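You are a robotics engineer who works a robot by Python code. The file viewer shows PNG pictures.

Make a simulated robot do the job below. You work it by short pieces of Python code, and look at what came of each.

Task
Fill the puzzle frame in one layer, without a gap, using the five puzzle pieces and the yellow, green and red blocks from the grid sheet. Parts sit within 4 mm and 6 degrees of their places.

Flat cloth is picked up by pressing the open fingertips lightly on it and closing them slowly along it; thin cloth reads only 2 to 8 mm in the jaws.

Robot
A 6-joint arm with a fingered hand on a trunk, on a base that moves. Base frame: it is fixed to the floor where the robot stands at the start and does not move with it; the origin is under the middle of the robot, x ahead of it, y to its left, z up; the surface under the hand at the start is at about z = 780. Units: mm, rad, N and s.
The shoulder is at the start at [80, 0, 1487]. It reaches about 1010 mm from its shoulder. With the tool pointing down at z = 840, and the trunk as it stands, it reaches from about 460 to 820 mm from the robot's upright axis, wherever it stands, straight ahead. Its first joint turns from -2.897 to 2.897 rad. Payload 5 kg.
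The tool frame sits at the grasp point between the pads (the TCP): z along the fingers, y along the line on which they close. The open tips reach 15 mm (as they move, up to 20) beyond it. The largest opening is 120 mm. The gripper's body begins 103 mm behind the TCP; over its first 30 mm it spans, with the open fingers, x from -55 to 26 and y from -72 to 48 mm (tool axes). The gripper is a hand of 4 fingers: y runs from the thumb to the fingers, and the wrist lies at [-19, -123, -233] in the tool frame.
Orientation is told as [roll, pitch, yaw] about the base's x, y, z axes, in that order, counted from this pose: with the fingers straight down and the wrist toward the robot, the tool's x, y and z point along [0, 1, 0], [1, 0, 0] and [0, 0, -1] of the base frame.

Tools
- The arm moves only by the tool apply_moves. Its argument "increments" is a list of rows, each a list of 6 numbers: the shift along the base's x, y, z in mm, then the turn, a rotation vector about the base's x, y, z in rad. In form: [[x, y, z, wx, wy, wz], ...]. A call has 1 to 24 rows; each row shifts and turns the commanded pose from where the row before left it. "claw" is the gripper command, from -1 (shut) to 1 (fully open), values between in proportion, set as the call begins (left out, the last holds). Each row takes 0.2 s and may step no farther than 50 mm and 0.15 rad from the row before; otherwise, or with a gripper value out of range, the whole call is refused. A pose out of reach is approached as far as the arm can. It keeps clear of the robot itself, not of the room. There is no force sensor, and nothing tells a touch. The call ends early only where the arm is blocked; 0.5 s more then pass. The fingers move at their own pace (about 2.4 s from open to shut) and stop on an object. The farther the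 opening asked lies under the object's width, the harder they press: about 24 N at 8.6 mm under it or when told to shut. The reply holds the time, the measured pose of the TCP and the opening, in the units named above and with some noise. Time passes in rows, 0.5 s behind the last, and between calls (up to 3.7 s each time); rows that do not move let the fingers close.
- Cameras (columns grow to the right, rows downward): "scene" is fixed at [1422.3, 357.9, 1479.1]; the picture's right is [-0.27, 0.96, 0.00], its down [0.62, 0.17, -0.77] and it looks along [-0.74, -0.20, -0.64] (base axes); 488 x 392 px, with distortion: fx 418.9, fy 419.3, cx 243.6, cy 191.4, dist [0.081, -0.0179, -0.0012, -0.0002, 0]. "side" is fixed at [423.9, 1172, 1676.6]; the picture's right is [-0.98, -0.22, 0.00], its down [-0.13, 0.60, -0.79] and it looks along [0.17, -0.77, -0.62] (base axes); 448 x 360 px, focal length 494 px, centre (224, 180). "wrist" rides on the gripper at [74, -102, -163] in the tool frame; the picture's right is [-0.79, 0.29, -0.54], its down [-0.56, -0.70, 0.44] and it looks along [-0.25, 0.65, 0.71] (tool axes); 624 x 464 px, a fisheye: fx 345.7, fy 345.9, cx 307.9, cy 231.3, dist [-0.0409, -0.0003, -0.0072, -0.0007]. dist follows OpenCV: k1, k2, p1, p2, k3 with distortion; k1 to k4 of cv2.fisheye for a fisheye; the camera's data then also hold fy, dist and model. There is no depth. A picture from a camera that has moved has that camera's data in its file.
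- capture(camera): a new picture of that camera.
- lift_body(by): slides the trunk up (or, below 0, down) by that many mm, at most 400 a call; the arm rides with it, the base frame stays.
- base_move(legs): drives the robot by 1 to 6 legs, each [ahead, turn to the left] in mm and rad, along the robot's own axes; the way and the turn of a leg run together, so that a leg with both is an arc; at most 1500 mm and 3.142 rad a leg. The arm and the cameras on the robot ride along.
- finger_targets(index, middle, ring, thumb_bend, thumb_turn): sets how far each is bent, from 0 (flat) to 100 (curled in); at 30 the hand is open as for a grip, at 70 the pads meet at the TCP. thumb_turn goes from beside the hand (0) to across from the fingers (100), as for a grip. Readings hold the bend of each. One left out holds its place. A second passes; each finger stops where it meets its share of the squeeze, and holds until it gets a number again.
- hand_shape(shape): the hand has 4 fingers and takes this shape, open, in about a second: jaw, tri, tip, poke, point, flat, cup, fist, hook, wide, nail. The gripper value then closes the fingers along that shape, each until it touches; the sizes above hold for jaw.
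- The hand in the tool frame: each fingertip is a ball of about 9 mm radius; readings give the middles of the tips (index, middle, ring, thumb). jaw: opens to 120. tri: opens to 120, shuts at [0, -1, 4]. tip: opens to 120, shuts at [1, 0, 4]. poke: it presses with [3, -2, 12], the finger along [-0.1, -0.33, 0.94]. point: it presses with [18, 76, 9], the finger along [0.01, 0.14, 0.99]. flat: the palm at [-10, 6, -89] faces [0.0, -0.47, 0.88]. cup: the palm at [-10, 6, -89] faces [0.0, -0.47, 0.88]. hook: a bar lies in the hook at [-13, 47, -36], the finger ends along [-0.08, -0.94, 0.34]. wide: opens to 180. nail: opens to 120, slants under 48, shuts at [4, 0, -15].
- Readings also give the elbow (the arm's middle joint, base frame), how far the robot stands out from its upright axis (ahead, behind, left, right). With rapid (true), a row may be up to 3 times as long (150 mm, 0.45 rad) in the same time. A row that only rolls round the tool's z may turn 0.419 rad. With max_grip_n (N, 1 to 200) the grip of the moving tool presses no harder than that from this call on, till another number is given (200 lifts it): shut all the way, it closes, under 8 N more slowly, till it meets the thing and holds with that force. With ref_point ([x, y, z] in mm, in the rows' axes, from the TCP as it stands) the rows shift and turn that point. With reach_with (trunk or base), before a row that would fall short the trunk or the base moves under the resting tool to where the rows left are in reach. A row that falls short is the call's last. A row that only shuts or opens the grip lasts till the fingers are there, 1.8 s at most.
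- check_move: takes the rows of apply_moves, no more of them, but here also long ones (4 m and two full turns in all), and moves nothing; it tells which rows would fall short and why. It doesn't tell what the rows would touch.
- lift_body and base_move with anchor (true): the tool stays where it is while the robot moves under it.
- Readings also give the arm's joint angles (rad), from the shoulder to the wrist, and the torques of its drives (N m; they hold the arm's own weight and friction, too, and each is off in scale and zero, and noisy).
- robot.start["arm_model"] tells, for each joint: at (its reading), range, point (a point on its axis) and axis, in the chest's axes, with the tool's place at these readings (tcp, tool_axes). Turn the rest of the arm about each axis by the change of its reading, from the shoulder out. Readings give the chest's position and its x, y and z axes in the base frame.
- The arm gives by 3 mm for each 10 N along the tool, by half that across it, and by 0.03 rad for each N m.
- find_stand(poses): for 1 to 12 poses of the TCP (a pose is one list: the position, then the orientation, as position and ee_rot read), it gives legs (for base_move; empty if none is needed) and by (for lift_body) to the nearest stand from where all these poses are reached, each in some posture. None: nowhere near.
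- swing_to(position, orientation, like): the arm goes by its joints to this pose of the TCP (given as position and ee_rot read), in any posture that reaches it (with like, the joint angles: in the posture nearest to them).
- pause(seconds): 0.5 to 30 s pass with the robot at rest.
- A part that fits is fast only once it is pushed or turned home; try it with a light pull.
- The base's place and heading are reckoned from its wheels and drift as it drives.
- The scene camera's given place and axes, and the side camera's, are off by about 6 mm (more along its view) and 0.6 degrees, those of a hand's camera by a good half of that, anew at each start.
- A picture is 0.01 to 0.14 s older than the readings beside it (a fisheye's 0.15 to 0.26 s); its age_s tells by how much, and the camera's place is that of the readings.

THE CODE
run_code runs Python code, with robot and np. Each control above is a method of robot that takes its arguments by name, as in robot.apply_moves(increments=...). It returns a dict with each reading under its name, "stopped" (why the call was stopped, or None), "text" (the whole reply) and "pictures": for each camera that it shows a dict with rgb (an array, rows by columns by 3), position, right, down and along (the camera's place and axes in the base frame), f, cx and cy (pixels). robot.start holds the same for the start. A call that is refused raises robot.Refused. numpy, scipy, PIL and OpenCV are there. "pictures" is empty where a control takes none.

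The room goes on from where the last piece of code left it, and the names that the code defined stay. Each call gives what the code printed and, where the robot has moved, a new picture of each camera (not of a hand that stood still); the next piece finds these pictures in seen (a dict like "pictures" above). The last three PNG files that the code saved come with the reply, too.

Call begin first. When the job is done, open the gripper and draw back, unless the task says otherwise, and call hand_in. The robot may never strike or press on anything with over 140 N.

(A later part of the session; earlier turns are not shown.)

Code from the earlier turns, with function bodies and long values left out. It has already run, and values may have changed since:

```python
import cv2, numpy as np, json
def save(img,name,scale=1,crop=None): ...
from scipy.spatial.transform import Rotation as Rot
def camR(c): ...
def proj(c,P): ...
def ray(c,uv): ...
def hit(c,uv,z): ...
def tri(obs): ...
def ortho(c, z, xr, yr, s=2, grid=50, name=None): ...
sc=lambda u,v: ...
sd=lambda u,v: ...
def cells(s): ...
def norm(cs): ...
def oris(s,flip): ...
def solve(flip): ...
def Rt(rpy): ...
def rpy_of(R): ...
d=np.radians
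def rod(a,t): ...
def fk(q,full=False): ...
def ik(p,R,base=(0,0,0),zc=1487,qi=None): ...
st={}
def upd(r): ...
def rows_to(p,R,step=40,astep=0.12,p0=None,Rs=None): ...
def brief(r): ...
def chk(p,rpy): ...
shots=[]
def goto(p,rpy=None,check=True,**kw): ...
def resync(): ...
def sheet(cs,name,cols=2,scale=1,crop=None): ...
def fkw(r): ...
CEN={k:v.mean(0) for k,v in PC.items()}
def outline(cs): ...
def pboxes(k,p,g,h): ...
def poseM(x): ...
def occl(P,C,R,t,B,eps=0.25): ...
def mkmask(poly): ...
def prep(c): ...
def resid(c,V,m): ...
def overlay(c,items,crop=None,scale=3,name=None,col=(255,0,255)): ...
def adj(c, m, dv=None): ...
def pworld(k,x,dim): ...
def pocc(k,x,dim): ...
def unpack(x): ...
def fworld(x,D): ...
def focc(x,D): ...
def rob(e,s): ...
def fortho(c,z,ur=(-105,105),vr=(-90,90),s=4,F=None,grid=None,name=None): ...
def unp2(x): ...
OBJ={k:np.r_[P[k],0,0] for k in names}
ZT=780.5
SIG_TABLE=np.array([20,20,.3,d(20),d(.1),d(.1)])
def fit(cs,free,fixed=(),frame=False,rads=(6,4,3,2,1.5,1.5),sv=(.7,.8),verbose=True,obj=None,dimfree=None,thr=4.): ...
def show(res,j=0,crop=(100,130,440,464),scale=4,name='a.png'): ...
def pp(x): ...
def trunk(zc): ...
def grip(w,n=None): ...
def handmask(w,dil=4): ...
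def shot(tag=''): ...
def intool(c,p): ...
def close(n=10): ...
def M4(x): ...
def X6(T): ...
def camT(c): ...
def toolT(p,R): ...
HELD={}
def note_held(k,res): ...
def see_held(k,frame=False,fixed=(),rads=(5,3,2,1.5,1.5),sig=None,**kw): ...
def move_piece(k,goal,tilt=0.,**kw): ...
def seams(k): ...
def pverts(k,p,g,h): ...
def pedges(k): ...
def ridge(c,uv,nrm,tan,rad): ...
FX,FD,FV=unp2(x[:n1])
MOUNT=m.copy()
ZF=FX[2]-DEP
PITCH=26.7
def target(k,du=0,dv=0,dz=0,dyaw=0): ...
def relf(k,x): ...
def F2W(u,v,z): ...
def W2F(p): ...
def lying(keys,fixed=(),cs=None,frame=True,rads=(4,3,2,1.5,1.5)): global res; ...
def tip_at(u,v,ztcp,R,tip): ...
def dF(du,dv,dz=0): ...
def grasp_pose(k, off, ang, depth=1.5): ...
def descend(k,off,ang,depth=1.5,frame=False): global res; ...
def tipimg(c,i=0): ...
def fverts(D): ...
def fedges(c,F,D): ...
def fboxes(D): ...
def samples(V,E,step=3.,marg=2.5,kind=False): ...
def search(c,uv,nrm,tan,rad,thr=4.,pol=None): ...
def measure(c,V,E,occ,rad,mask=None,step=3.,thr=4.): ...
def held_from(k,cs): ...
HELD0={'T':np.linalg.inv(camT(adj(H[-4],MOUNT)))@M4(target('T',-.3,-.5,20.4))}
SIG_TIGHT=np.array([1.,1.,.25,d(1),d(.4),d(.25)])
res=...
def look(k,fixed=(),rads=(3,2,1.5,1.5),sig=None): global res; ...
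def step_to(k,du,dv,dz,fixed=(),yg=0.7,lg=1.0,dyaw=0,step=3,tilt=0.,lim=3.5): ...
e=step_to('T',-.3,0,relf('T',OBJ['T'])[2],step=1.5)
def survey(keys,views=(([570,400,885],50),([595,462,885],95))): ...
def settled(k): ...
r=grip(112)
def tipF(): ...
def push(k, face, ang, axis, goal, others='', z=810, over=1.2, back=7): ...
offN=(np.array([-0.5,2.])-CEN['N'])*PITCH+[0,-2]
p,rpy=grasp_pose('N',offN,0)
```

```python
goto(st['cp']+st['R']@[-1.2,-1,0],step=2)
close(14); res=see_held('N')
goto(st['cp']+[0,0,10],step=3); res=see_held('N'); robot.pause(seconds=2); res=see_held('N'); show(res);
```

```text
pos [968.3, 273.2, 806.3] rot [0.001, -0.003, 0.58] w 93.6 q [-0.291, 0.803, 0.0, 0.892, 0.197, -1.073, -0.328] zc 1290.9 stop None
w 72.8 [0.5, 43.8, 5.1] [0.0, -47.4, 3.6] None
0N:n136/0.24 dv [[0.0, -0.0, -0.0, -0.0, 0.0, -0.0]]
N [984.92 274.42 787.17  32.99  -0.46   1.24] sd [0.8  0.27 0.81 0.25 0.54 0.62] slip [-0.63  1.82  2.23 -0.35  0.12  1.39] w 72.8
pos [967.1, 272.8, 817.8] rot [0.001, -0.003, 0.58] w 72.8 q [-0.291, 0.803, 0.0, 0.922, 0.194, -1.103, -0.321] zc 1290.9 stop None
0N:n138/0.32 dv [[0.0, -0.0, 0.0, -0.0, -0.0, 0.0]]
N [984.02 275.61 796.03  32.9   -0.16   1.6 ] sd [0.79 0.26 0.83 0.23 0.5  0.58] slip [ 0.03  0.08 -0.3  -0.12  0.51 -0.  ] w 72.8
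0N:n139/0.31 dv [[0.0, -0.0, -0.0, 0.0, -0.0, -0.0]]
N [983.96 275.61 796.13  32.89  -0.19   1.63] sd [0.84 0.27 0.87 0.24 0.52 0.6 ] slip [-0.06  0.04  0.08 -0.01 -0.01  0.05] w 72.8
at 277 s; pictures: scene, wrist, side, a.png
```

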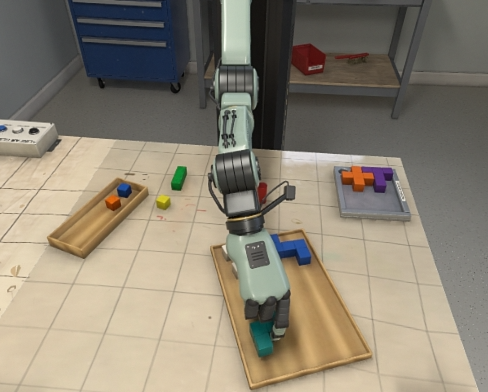

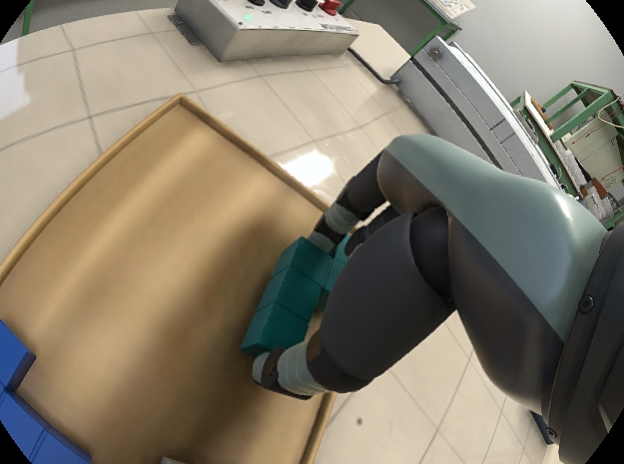

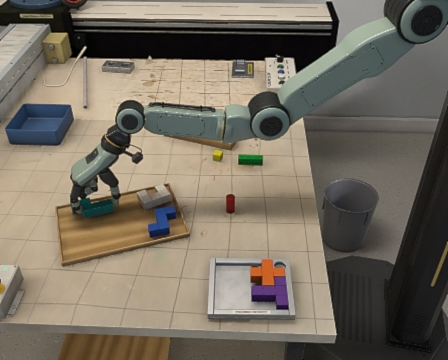

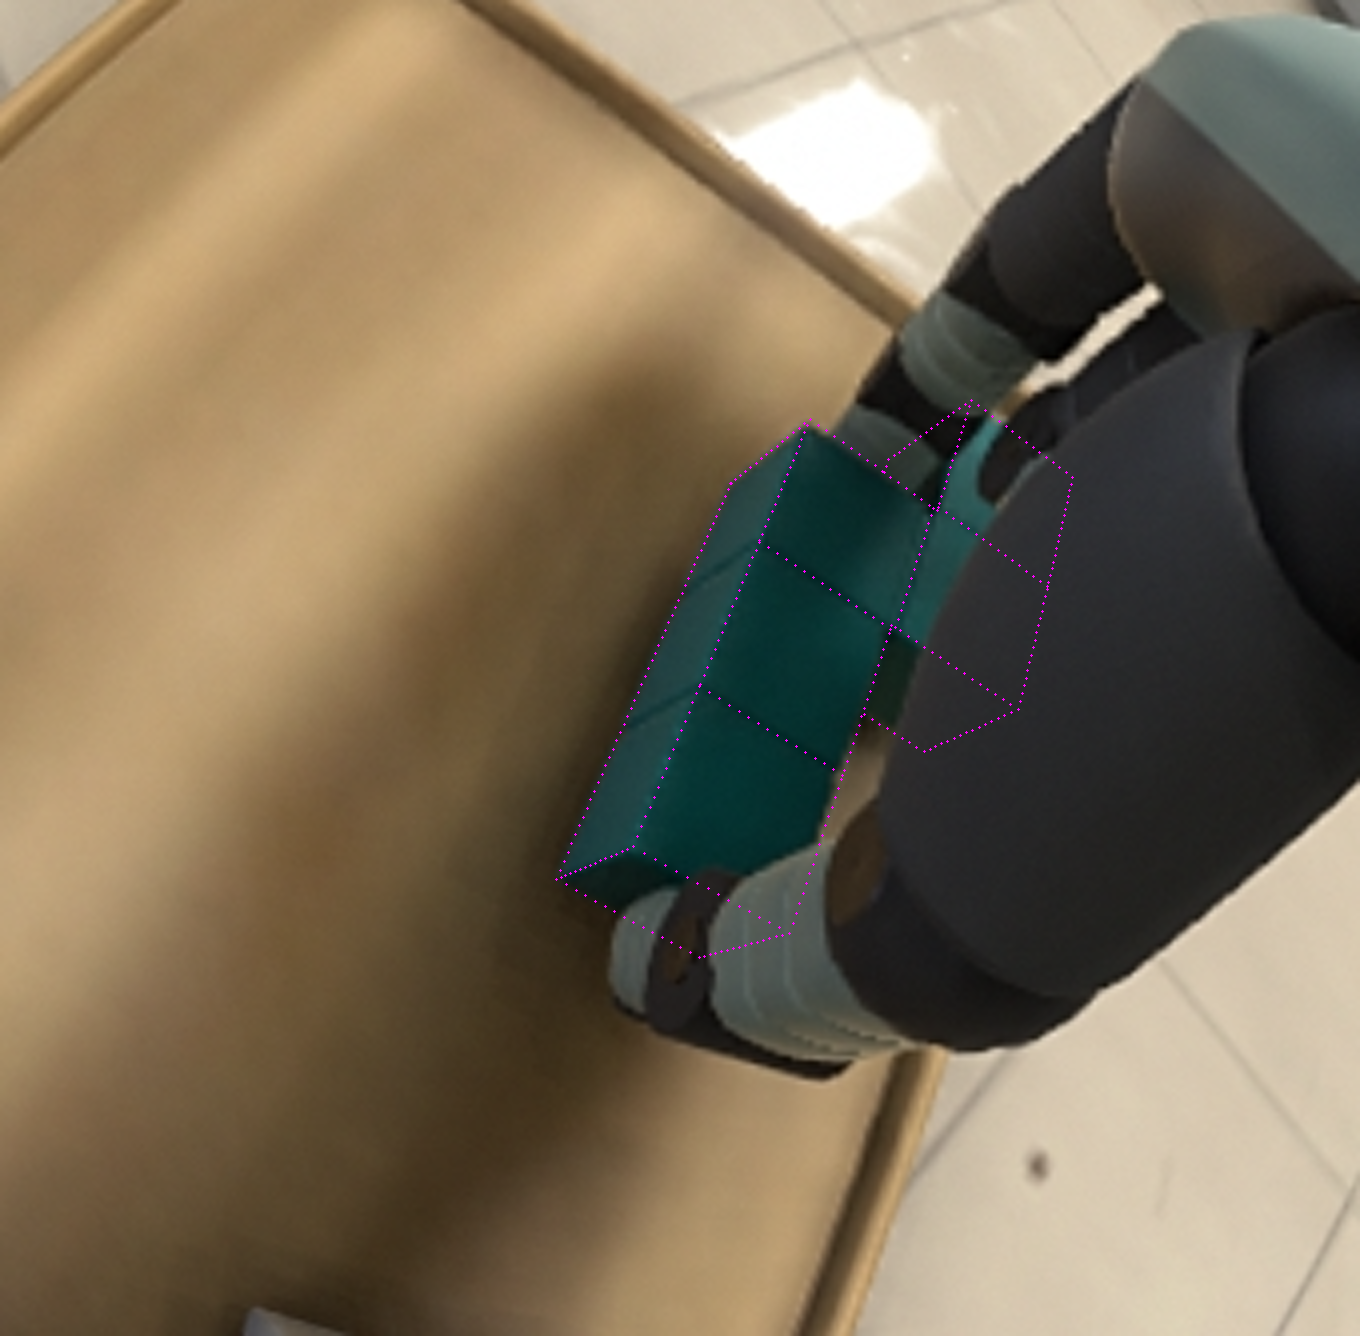

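```python
goto(st['cp']+[0,0,60],step=15); goto([780,400,880],[0,0,d(10)]); trunk(1410); res=see_held('N')
move_piece('N',np.array([715,445,ZT+25,d(-10),0,0])); res=see_held('N')
z=st['cp'][2]-(st['p'][2]-804.2); goto(np.r_[st['cp'][:2],z],step=5); res=see_held('N'); print(st['r']['joint torques'])
grip(94); OBJ['N'][2]=ZT; OBJ['N'][4:]=0; goto(st['cp']+[0,0,25],step=6); goto(st['cp']+[0,0,30],step=15); c1=shot('look')
offN2=(np.array([0.5,1.5])-CEN['N'])*PITCH+[-3,0]; print(offN2)
grip(66); p,rpy=grasp_pose('N',offN2,90); goto(p+[0,0,55],rpy); c2=shot('look')
res=fit([c1,c2],{'N':SIG_TABLE*[1,1,10,1,1,1]}); print(pp(res['o']['N'])); OBJ['N']=res['o']['N']; show(res,1);
```

```text
pos [969.2, 271.9, 877.4] rot [-0.001, -0.005, 0.58] w 72.8 q [-0.29, 0.829, 0.0, 1.047, 0.183, -1.25, -0.291] zc 1290.8 stop None
pos [781.7, 395.7, 877.7] rot [0.003, 0.001, 0.174] w 72.8 q [-0.702, 0.545, 0.0, 1.587, -0.305, -1.552, 0.443] zc 1290.8 stop None
trunk [161.4, -1.0, 1408.5] None [ 1.1 -3.  -2.8]
0N:n139/0.34 dv [[-0.0, 0.0, 0.0, -0.0, -0.0, -0.0]]
N [795.36 392.81 855.02   9.75   0.21   1.69] sd [0.58 0.16 0.7  0.23 0.37 0.63] slip [ 0.72 -0.17 -0.84  0.06 -0.38 -0.11] w 72.8
pos [702.8, 455.0, 826.7] rot [0.003, -0.005, -0.169] w 72.8 q [-0.939, 0.485, 0.0, 1.178, -0.585, -1.37, 1.141] zc 1408.4 stop None
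0N:n138/0.34 dv [[0.0, -0.0, 0.0, -0.0, -0.0, 0.0]]
N [715.5  445.77 803.57 -10.06   0.94   1.19] sd [0.56 0.3  0.71 0.2  0.39 0.6 ] slip [-0.15  0.02 -0.06 -0.09  0.27  0.12] w 72.8
pos [704.1, 453.3, 804.4] rot [0.001, -0.005, -0.167] w 72.8 q [-0.935, 0.49, 0.0, 1.107, -0.592, -1.314, 1.175] zc 1408.4 stop None
0N:n138/0.33 dv [[0.0, -0.0, -0.0, -0.0, 0.0, -0.0]]
N [717.38 444.25 782.79  -9.95   1.11   0.99] sd [0.64 0.34 0.82 0.22 0.55 0.65] slip [-0.05  0.08  0.14  0.04  0.15 -0.14] w 72.8
[-0.65, 19.79, 0.18, 9.8, -1.0, 0.53, 0.09]
w 95.8 [0.4, 56.8, 5.0] [-0.3, -56.9, 3.9] None
pos [703.8, 452.8, 830.7] rot [0.003, -0.005, -0.167] w 95.8 q [-0.935, 0.485, 0.0, 1.189, -0.583, -1.379, 1.131] zc 1408.4 stop None
pos [702.8, 454.5, 860.5] rot [0.001, -0.005, -0.167] w 95.8 q [-0.937, 0.487, 0.0, 1.274, -0.576, -1.45, 1.084] zc 1408.4 stop None
[ 7.68 -2.67]
w 66.4 [-0.2, 42.2, 4.9] [-0.3, -42.9, 4.0] None
pos [724.6, 440.7, 857.6] rot [0.0, 0.001, 1.399] w 66.8 q [-0.583, 0.515, 0.0, 1.223, 0.473, -1.293, -0.843] zc 1408.4 stop None
0N:n252/0.36 1N:n182/0.38 dv [[0.6, 0.7, -0.6, 0.3, -0.3, 0.4], [-0.6, -0.7, 0.8, -0.0, 0.2, -0.2]]
[718.07 444.09 778.5   -9.45  -0.02   0.04]
at 298 s; pictures: scene, wrist, side, a.png
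```

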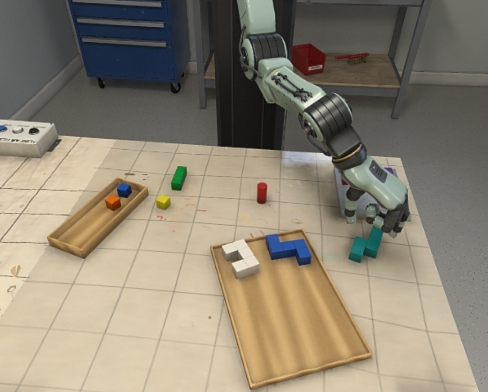

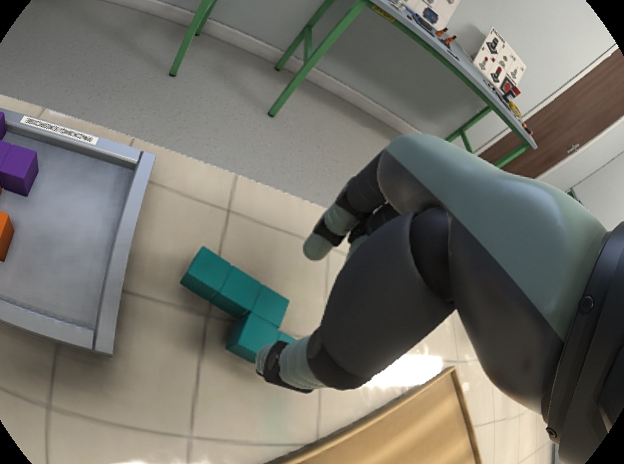

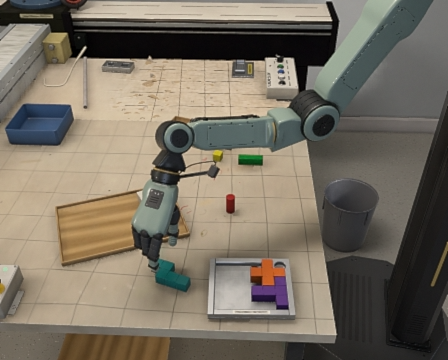

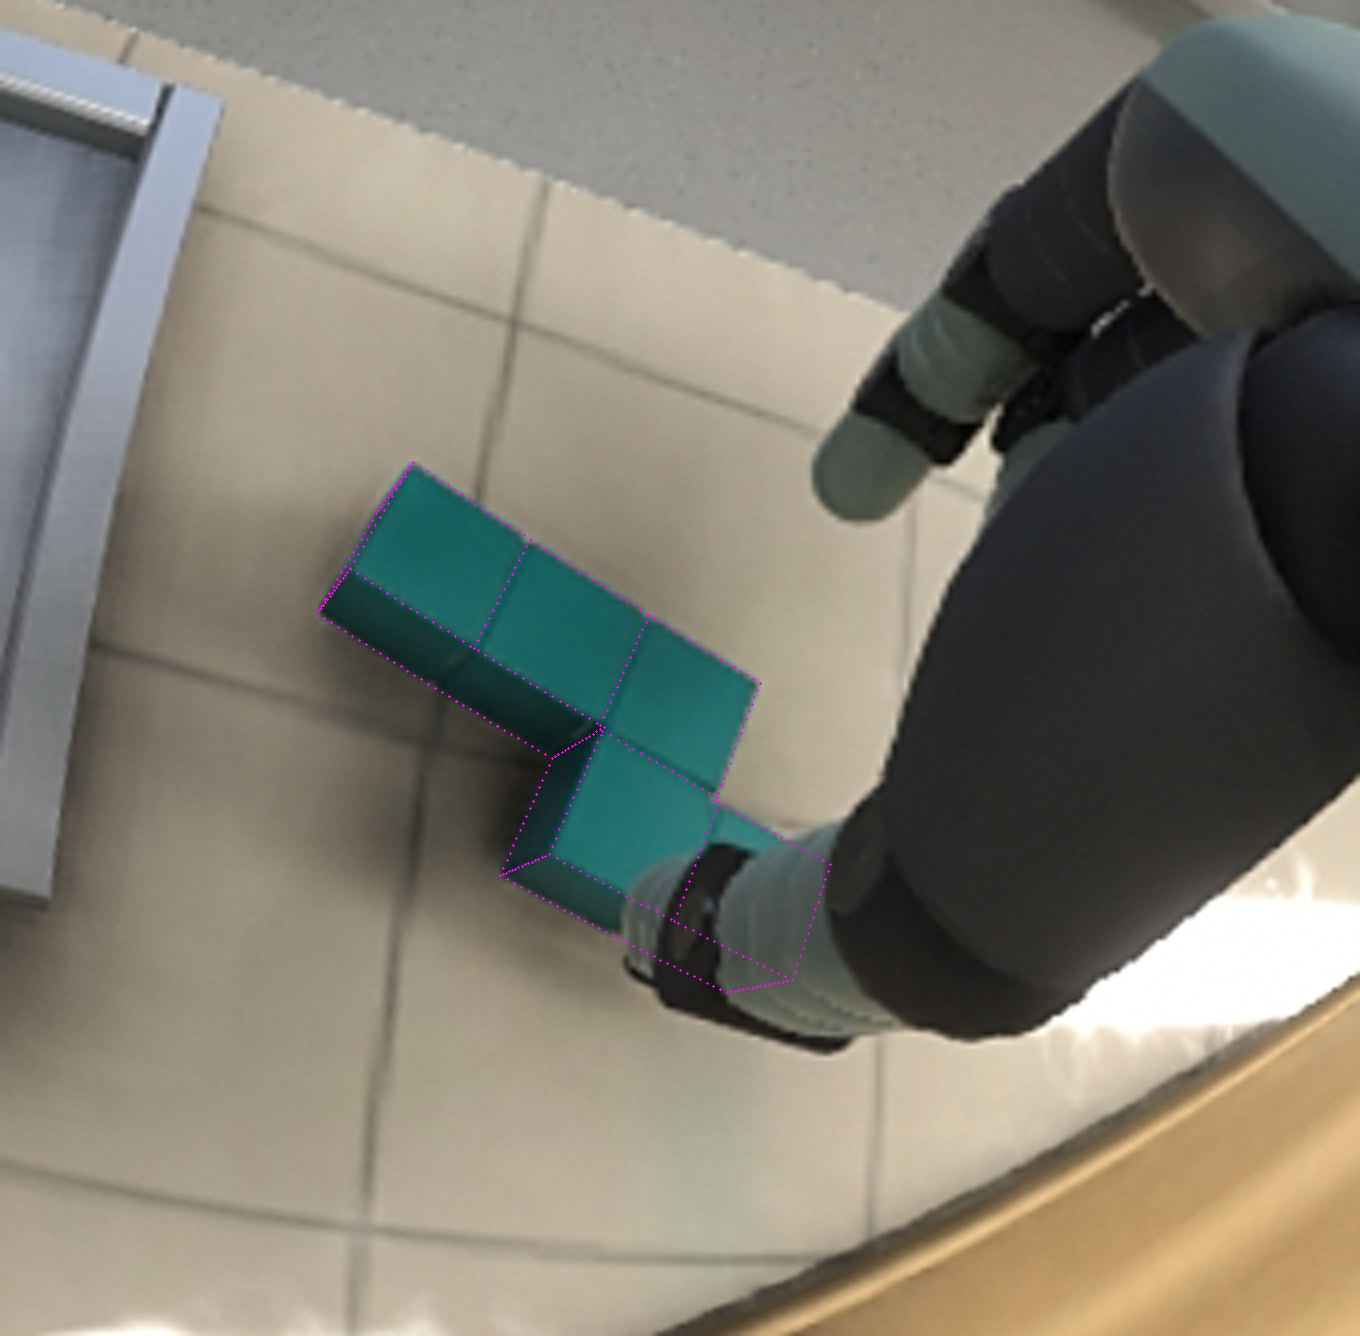

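```python
ZT=779.7; OBJ['N'][2]=ZT; OBJ['N'][4:]=0
descend('N',offN2,90,depth=1.0)
def centre(k,off,ang,depth):
    p,rpy=grasp_pose(k,off,ang,depth); e=p-shots[-1]['tp']
    if np.abs(e).max()>1.0: goto(st['cp']+.8*e,step=2)
centre('N',offN2,90,1.0); lying('N',frame=False); note_held('N',res)
close(10); res=see_held('N')
goto(st['cp']+[0,0,12],step=4); res=see_held('N')
goto(st['cp']+[0,0,55],step=15); res=see_held('N'); show(res);
```

```text
bias [0.414 0.207 0.88 ]
pos [724.7, 440.2, 821.2] rot [0.0, -0.001, 1.405] w 66.8 q [-0.581, 0.517, 0.0, 1.115, 0.494, -1.203, -0.904] zc 1408.4 stop None
0N:n175/0.36 dv [[-0.0, -0.0, 0.0, 0.0, -0.0, 0.0]]
   LIES N [718.67 444.11 779.46  -9.19   0.01  -0.  ]
pos [726.3, 439.5, 805.1] rot [0.0, 0.0, 1.414] w 66.8 q [-0.579, 0.529, 0.0, 1.042, 0.511, -1.154, -0.946] zc 1408.4 stop None
0N:n147/0.38 dv [[-0.0, 0.0, 0.0, 0.0, -0.0, -0.0]]
   LIES N [719.02 443.75 779.39  -9.35   0.01  -0.01]
pinch centre in tool [-0.06   0.687  1.48 ] yaw err -0.3653247665529379
pos [726.3, 439.9, 802.6] rot [0.0, 0.0, 1.414] w 66.8 q [-0.579, 0.529, 0.0, 1.037, 0.511, -1.15, -0.948] zc 1408.4 stop None
0N:n146/0.38 dv [[-0.0, -0.0, 0.0, 0.0, -0.0, -0.0]]
   LIES N [719.18 445.12 779.46  -9.08   0.01  -0.01]
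w 47.1 [1.0, 31.7, 4.9] [0.3, -34.1, 2.9] None
0N:n125/0.30 dv [[-0.0, -0.0, 0.0, 0.0, -0.0, -0.0]]
N [719.58 446.34 778.27  -8.16   0.07   0.32] sd [0.39 0.51 0.72 0.68 0.41 0.94] slip [ 0.23  1.28 -0.97  0.91  0.01  0.32] w 47.1
pos [726.1, 439.6, 814.3] rot [0.0, 0.0, 1.414] w 47.1 q [-0.579, 0.525, 0.0, 1.075, 0.503, -1.18, -0.929] zc 1408.4 stop None
0N:n122/0.28 dv [[0.0, -0.0, 0.0, 0.0, -0.0, -0.0]]
N [717.5  445.44 788.19  -7.59  -0.     1.  ] sd [0.35 0.55 0.77 0.69 0.45 0.92] slip [-0.15  0.16 -0.4   0.6  -0.22  0.5 ] w 47.1
pos [725.1, 440.5, 869.8] rot [-0.001, -0.002, 1.412] w 47.1 q [-0.579, 0.522, 0.0, 1.243, 0.478, -1.321, -0.848] zc 1408.4 stop None
0N:n132/0.41 dv [[0.0, 0.0, 0.0, -0.0, 0.0, 0.0]]
N [718.39 446.71 844.34  -8.24  -0.03   0.34] sd [0.29 0.45 0.68 0.56 0.49 0.72] slip [-0.08 -0.05 -0.08 -0.59  0.02 -0.6 ] w 47.1
at 309 s; pictures: scene, wrist, side, a.png
```

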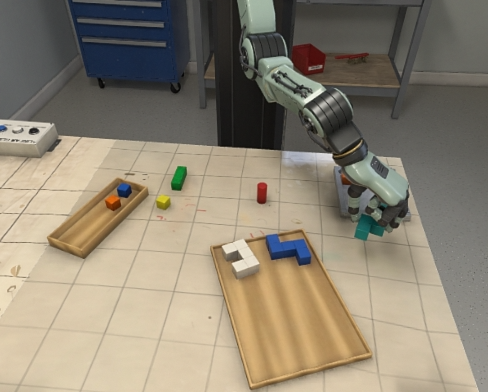

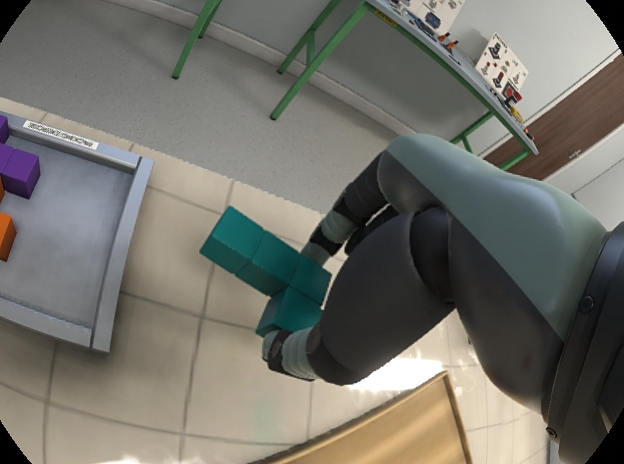

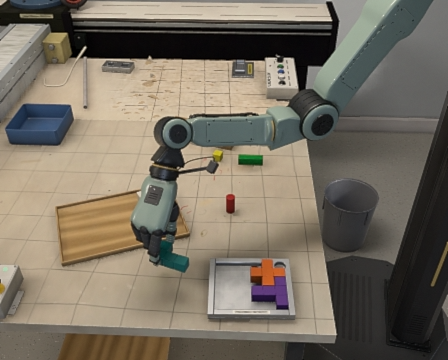

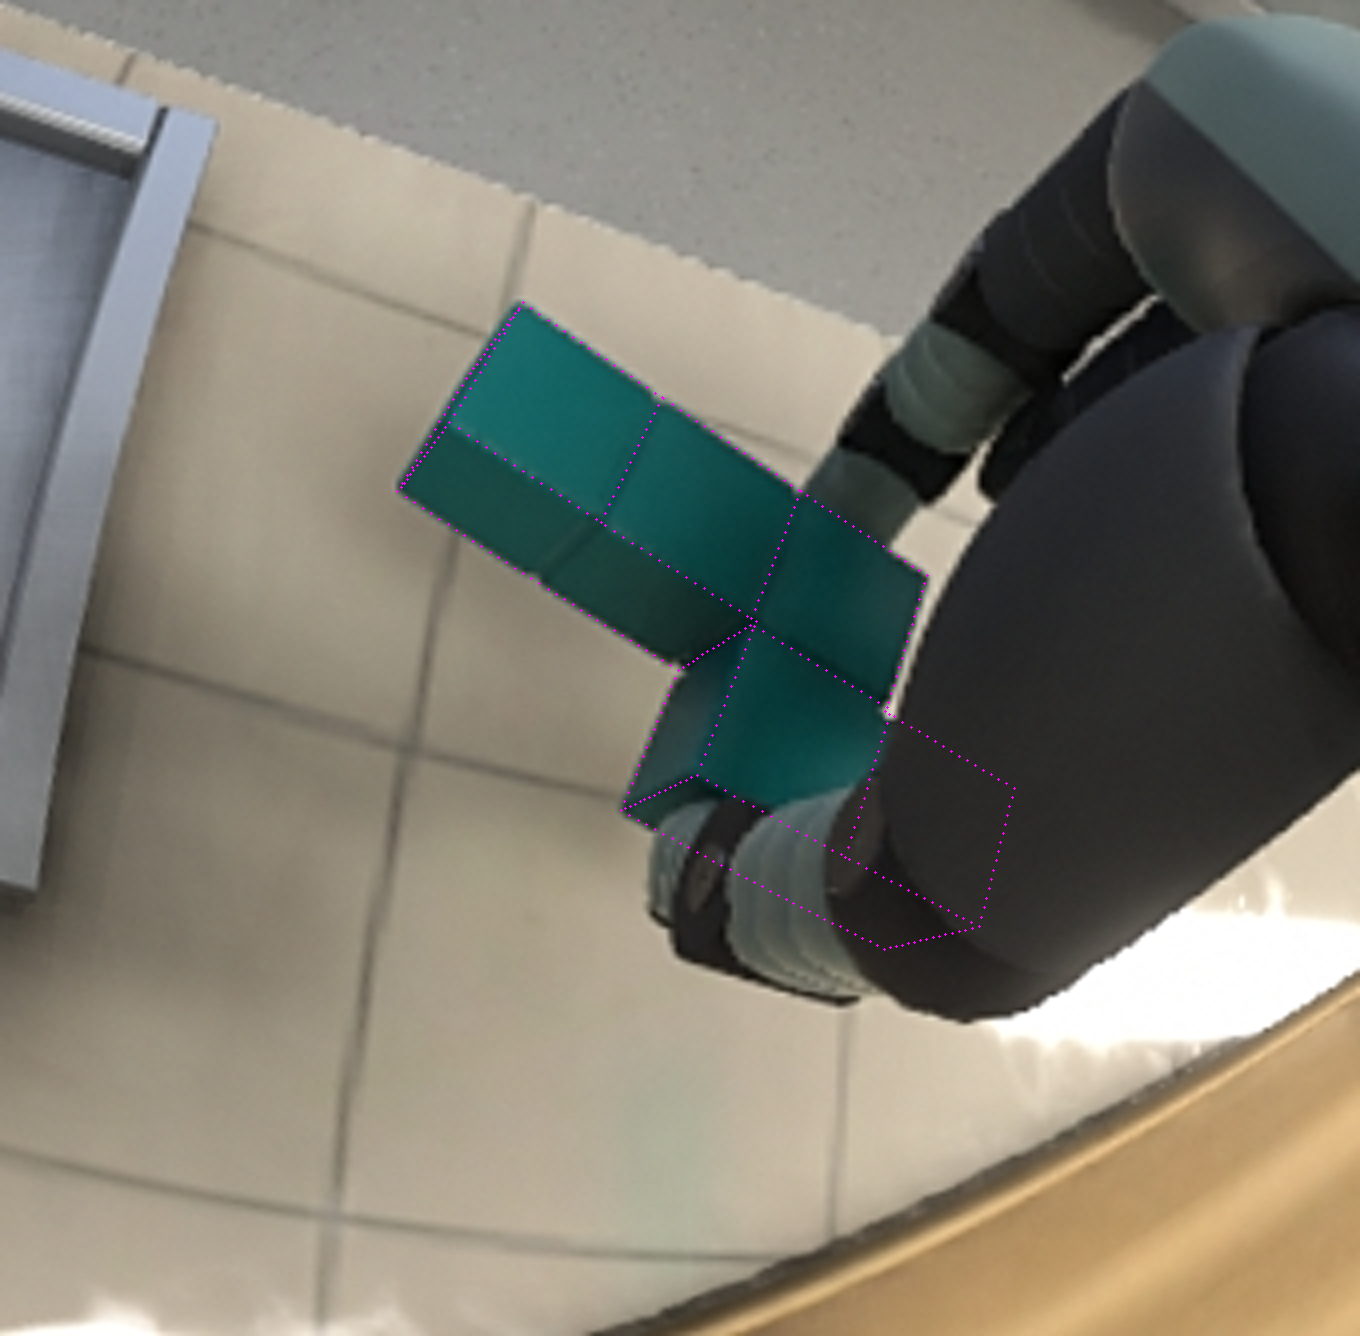

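```python
def held_ref(k,c,zfloor):
    o={k:X6(camT(adj(c,MOUNT))@HELD[k])}; o[k][2]=zfloor+.4; o[k][4:]=0
    r_=fit([c],{k:np.array([5,5,.35,d(5),d(.3),d(.3)])},obj=o,sv=(.01,.01),rads=(4,3,2,1.5,1.5)); print('ref',pp(r_['o'][k]))
    HELD0[k]=np.linalg.inv(camT(r_['cc'][0]))@M4(r_['o'][k]); HELD[k]=HELD0[k].copy()
H=[s for s in shots if s['tag']=='heldN']; held_ref('N',H[-3],779.46)
trunk(1455); res=see_held('N',sig=SIG_TIGHT)
move_piece('N',target('N',du=3,dz=55)); e=look('N','TX')
e=step_to('N',2,0.3,32,'TX',step=8); e=step_to('N',2,0.3,28,'TX'); show(res,crop=(60,100,420,464));
```

```text
0N:n122/0.32 dv [[0.0, 0.0, 0.0, 0.0, -0.0, 0.0]]
ref [719.23 445.5  779.56  -8.45   0.    -0.05]
trunk [161.6, -0.4, 1454.8] None [-0.647  0.377 -0.486]
0N:n129/0.41 dv [[0.0, 0.0, 0.0, 0.0, -0.0, -0.0]]
N [717.66 446.22 845.67  -8.5    0.2   -0.03] sd [0.18 0.19 0.23 0.26 0.31 0.23] slip [-0.35 -0.07 -0.19  0.06  0.08 -0.04] w 47.1
pos [530.1, 479.1, 866.3] rot [0.001, -0.008, 1.758] w 47.1 q [-0.831, 0.278, 0.0, 1.477, 0.52, -1.356, -0.937] zc 1454.6 stop None
0N:n132/0.39 0T:n192/0.63 0X:n158/0.45 0F:n284/0.26 dv [[0.2, -0.8, 1.1, -1.0, 0.5, -1.0]]
   REL N [ 2.53  1.1  53.46 -0.23  0.49  0.11] in-hand [-0.02  0.62 -1.05  0.16  0.12 -0.03] w 47.1
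0N:n130/0.43 0T:n184/0.70 0X:n155/0.50 0F:n238/0.27 dv [[-0.9, -0.4, 0.0, -0.3, 1.8, -0.7]]
   REL N [ 2.23 -1.1  31.94  0.32  0.37  0.03] in-hand [-0.2  -0.06 -0.12  0.11  0.08 -0.17] w 47.1
   tcp [531.2, 477.8, 843.7] lag [ 0.1 -0.1 -1.2] tq [-0.26, 15.62, 0.04, 9.85, 0.93, 0.73, 0.08]
0N:n135/0.39 0T:n191/0.73 0X:n162/0.52 0F:n234/0.29 dv [[-0.9, 0.3, 1.2, -0.4, 1.8, -0.7]]
   REL N [ 2.48  0.86 28.15 -0.19  0.37  0.  ] in-hand [ 0.01  0.54 -1.08  0.1   0.04 -0.14] w 47.1
   tcp [530.4, 479.2, 840.0] lag [-0.2  0.  -1. ] tq [-0.25, 15.72, 0.11, 9.73, 0.9, 0.68, 0.14]
at 316 s; pictures: scene, wrist, side, a.png
```

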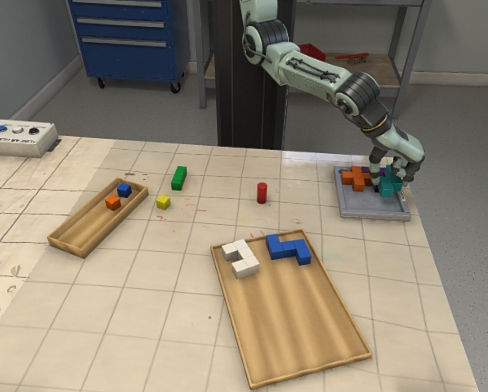

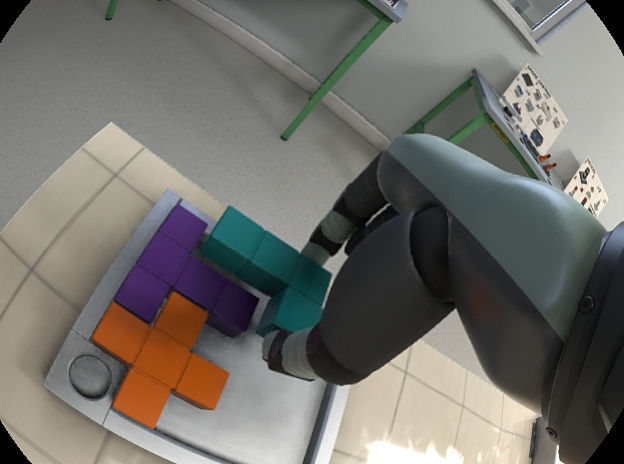

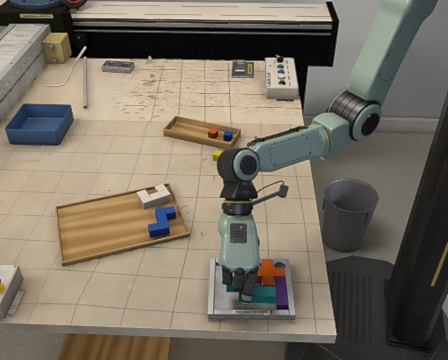

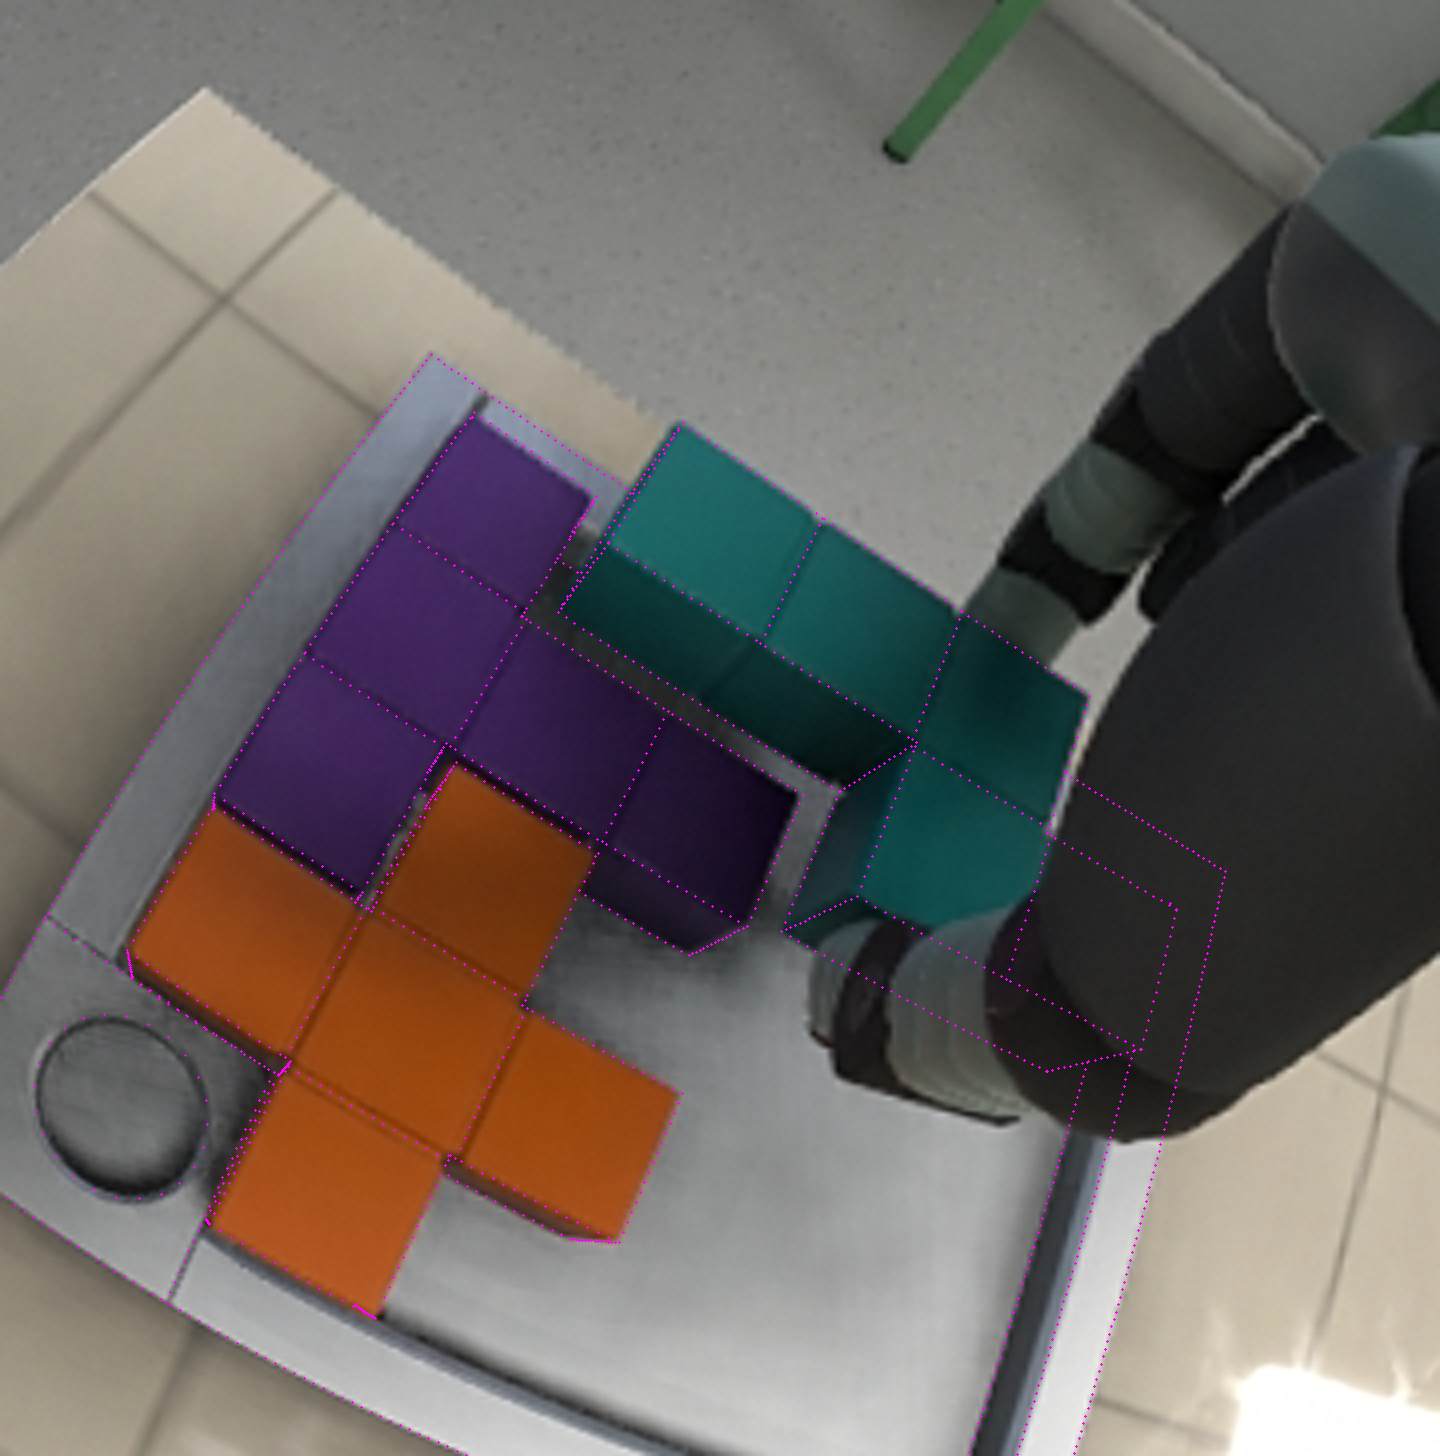

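```python
SIG_PLACED=np.array([.7,.7,.15,d(.7),d(.05),d(.05)])
def look(k,fixed=(),rads=(3,2,1.5,1.5),sig=None,c=None):
    global res
    c=c or shot('held'+k); OBJ[k]=X6(camT(adj(c,MOUNT))@HELD0[k])
    r1=fit([c],{j:SIG_PLACED for j in fixed},frame=True,sv=(1,1),rads=rads,verbose=False); dv=r1['dv'][0]
    c2=dict(c); cc=r1['cc'][0]
    # bake the view correction into the nominal camera
    Rw=Rot.from_rotvec(dv[3:]/1000).as_matrix(); Rc=Rw@camR(c).T; c2['right'],c2['down'],c2['along']=Rc.T; c2['position']=cc['position']-Rc@MOUNT[:3]
    o=dict(r1['o']); o[k]=X6(camT(cc)@HELD0[k])
    res=fit([c2],{k:SIG_TIGHT if sig is None else sig},obj=o,sv=(.01,.01),rads=rads); OBJ[k]=res['o'][k]; res['keys']=[k]+list(fixed); res['frame']=True
    T=np.linalg.inv(HELD0[k])@np.linalg.inv(camT(res['cc'][0]))@M4(OBJ[k])
    e=relf(k,OBJ[k]); print('   REL',k,e.round(2),'in-hand',pp(X6(T)),'w',c['rd']['width'],'dv',dv.round(1),' '.join('%s%s'%(j,relf(j,o[j])[[0,1,3]].round(1)) for j in fixed)); return e
e=look('N','TX',c=shots[-1])
e=step_to('N',2,0.2,21,'TX'); e=step_to('N',2,0,14,'TX')
```

```text
0N:n131/0.41 dv [[0.0, 0.0, 0.0, 0.0, -0.0, -0.0]]
   REL N [ 1.88  0.11 28.98  0.    0.4  -0.03] in-hand [-0.3  -0.06 -0.17  0.22  0.05 -0.04] w 47.1 dv [-1.4 -0.1  0.9  0.4 -0.3  0.6] T[-1.2 -0.1 -0.1] X[-0.2 -0.4 -0.7]
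0N:n131/0.40 dv [[0.0, 0.0, 0.0, 0.0, -0.0, -0.0]]
   REL N [ 2.18  0.52 21.51  0.03  0.56  0.08] in-hand [-0.29  0.04 -0.07  0.24  0.18 -0.02] w 47.1 dv [ 0.3 -0.9 -1.   0.  -0.8  0.4] T[-1.1 -0.   0.1] X[-0.1 -0.3 -0.7]
   tcp [530.5, 479.3, 832.3] lag [-0.2  0.  -0.7] tq [-0.37, 15.76, 0.12, 9.7, 0.93, 0.69, 0.14]
0N:n109/0.43 dv [[0.0, 0.0, 0.0, 0.0, -0.0, -0.0]]
   REL N [ 1.58 -0.43 13.54  0.04  0.24  0.01] in-hand [-0.28 -0.17 -0.11  0.28 -0.13 -0.01] w 47.1 dv [-1.3 -0.3  0.6  0.5  0.3  0.8] T[-1.2 -0.2 -0. ] X[-0.2 -0.3 -0.7]
   tcp [529.8, 478.5, 825.1] lag [-0.8 -0.2 -0.4] tq [-0.4, 15.66, 0.29, 9.92, 0.88, 0.68, 0.05]
at 319 s; pictures: scene, wrist, side
```

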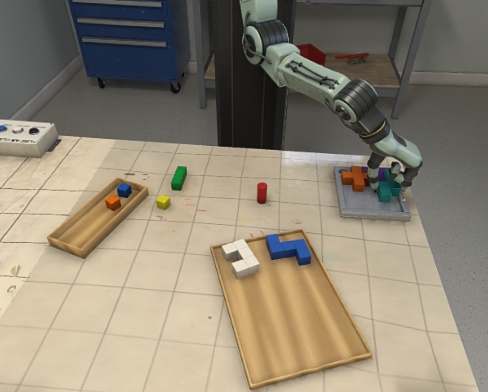

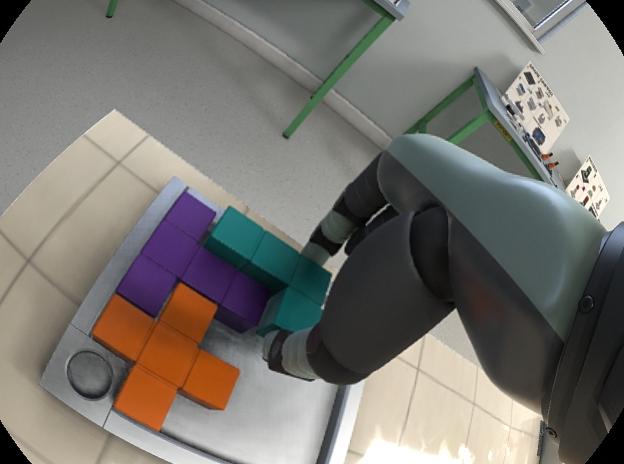

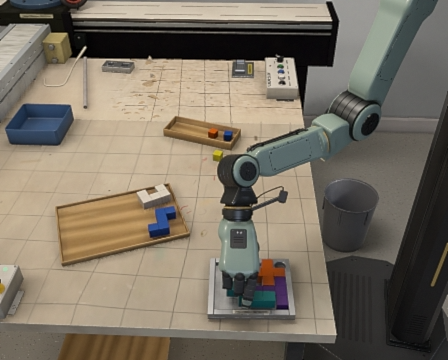

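```python
e=step_to('N',1,-0.2,7.5,'TX',yg=0); e=step_to('N',-1.0,0,4.5,'TX',step=1.5,yg=0.5)
```

```text
0N:n95/0.36 dv [[-0.0, 0.0, 0.0, 0.0, 0.0, -0.0]]
   REL N [ 1.81 -1.17  7.35  0.19  0.13 -0.02] in-hand [ 0.03 -0.09 -0.11  0.41 -0.21 -0.05] w 47.1 dv [-1.1 -0.5 -1.1 -0.  -0.5  0.8] T[-1.  -0.9 -0.1] X[-0.2 -0.3 -0.7]
   tcp [530.5, 479.1, 818.3] lag [ 0.5  0.2 -1.2] tq [-0.28, 15.9, -0.12, 10.01, 0.99, 0.67, 0.12]
0N:n84/0.32 dv [[-0.0, -0.0, 0.0, 0.0, 0.0, -0.0]]
   REL N [-0.15  0.    4.27  0.51  0.17 -0.  ] in-hand [ 0.26 -0.03 -0.05  0.68 -0.2  -0.03] w 47.1 dv [-0.3 -0.7 -0.3  0.2 -0.7  0.1] T[-1.1 -0.8  0.2] X[-0.3 -0.3 -0.6]
   tcp [528.0, 478.4, 816.1] lag [ 1.  -1.  -0.5] tq [-0.55, 15.09, 0.33, 9.89, 0.99, 0.64, 0.04]
at 322 s; pictures: scene, wrist, side
```

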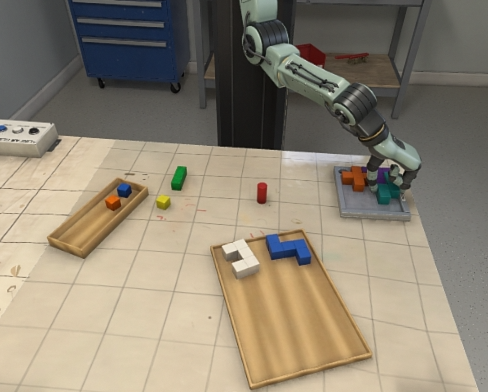

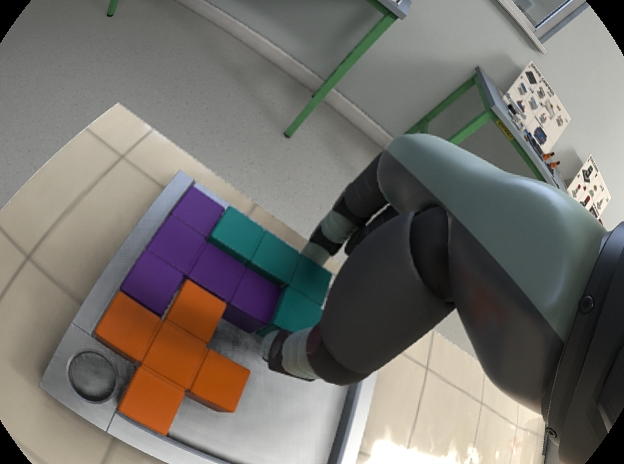

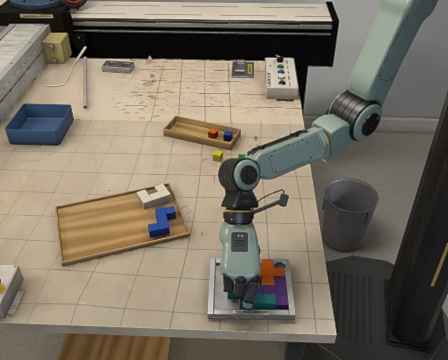

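```python
goto(st['cp']+dF(-0.9,0,-0.5),step=1); e=look('N','TX')
grip(63); settled('N'); goto(st['cp']+[0,0,20],step=5); goto(st['cp']+[0,0,40],step=20); grip(100); survey('TXN')
```

```text
pos [527.4, 479.0, 815.0] rot [0.0, -0.005, 1.758] w 46.7 q [-0.834, 0.272, 0.0, 1.339, 0.539, -1.23, -1.011] zc 1454.7 stop None
0N:n91/0.44 dv [[-0.0, 0.0, 0.0, 0.0, 0.0, 0.0]]
   REL N [-0.55  0.04  4.19  0.15  0.38 -0.03] in-hand [ 0.44 -0.16 -0.06  0.33  0.09 -0.11] w 45.8 dv [-1.6 -1.   0.6  0.3 -0.5  0.9] T[-1.2 -0.7  0.3] X[-0.2 -0.3 -0.7]
w 63.5 [0.1, 41.1, 5.1] [-0.3, -41.6, 3.9] None
pos [525.6, 479.3, 834.4] rot [-0.001, -0.007, 1.761] w 63.5 q [-0.836, 0.267, 0.0, 1.403, 0.529, -1.283, -0.976] zc 1454.6 stop None
pos [525.5, 478.5, 876.2] rot [-0.001, -0.007, 1.761] w 63.5 q [-0.838, 0.271, 0.0, 1.518, 0.515, -1.384, -0.915] zc 1454.6 stop None
w 102.9 [-0.3, 59.2, 5.0] [-0.4, -60.6, 3.5] None
0T:n160/0.61 0X:n129/0.43 0N:n209/0.40 0F:n403/0.17 1T:n185/0.53 1X:n149/0.39 1N:n195/0.37 1F:n362/0.36 dv [[-0.3, 0.1, -0.8, 0.3, 0.3, 0.0], [0.1, -0.0, 0.4, -0.1, -0.3, -1.7]]
   LIES T [ 0.06 -0.74  0.6   0.58 -0.04 -0.03]
   LIES X [ 0.17 -0.05 -0.38 -0.81 -0.02  0.01]
   LIES N [-0.64 -0.75 -0.71  0.09 -0.04  0.06]
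at 335 s; pictures: scene, wrist, side, a.png
```

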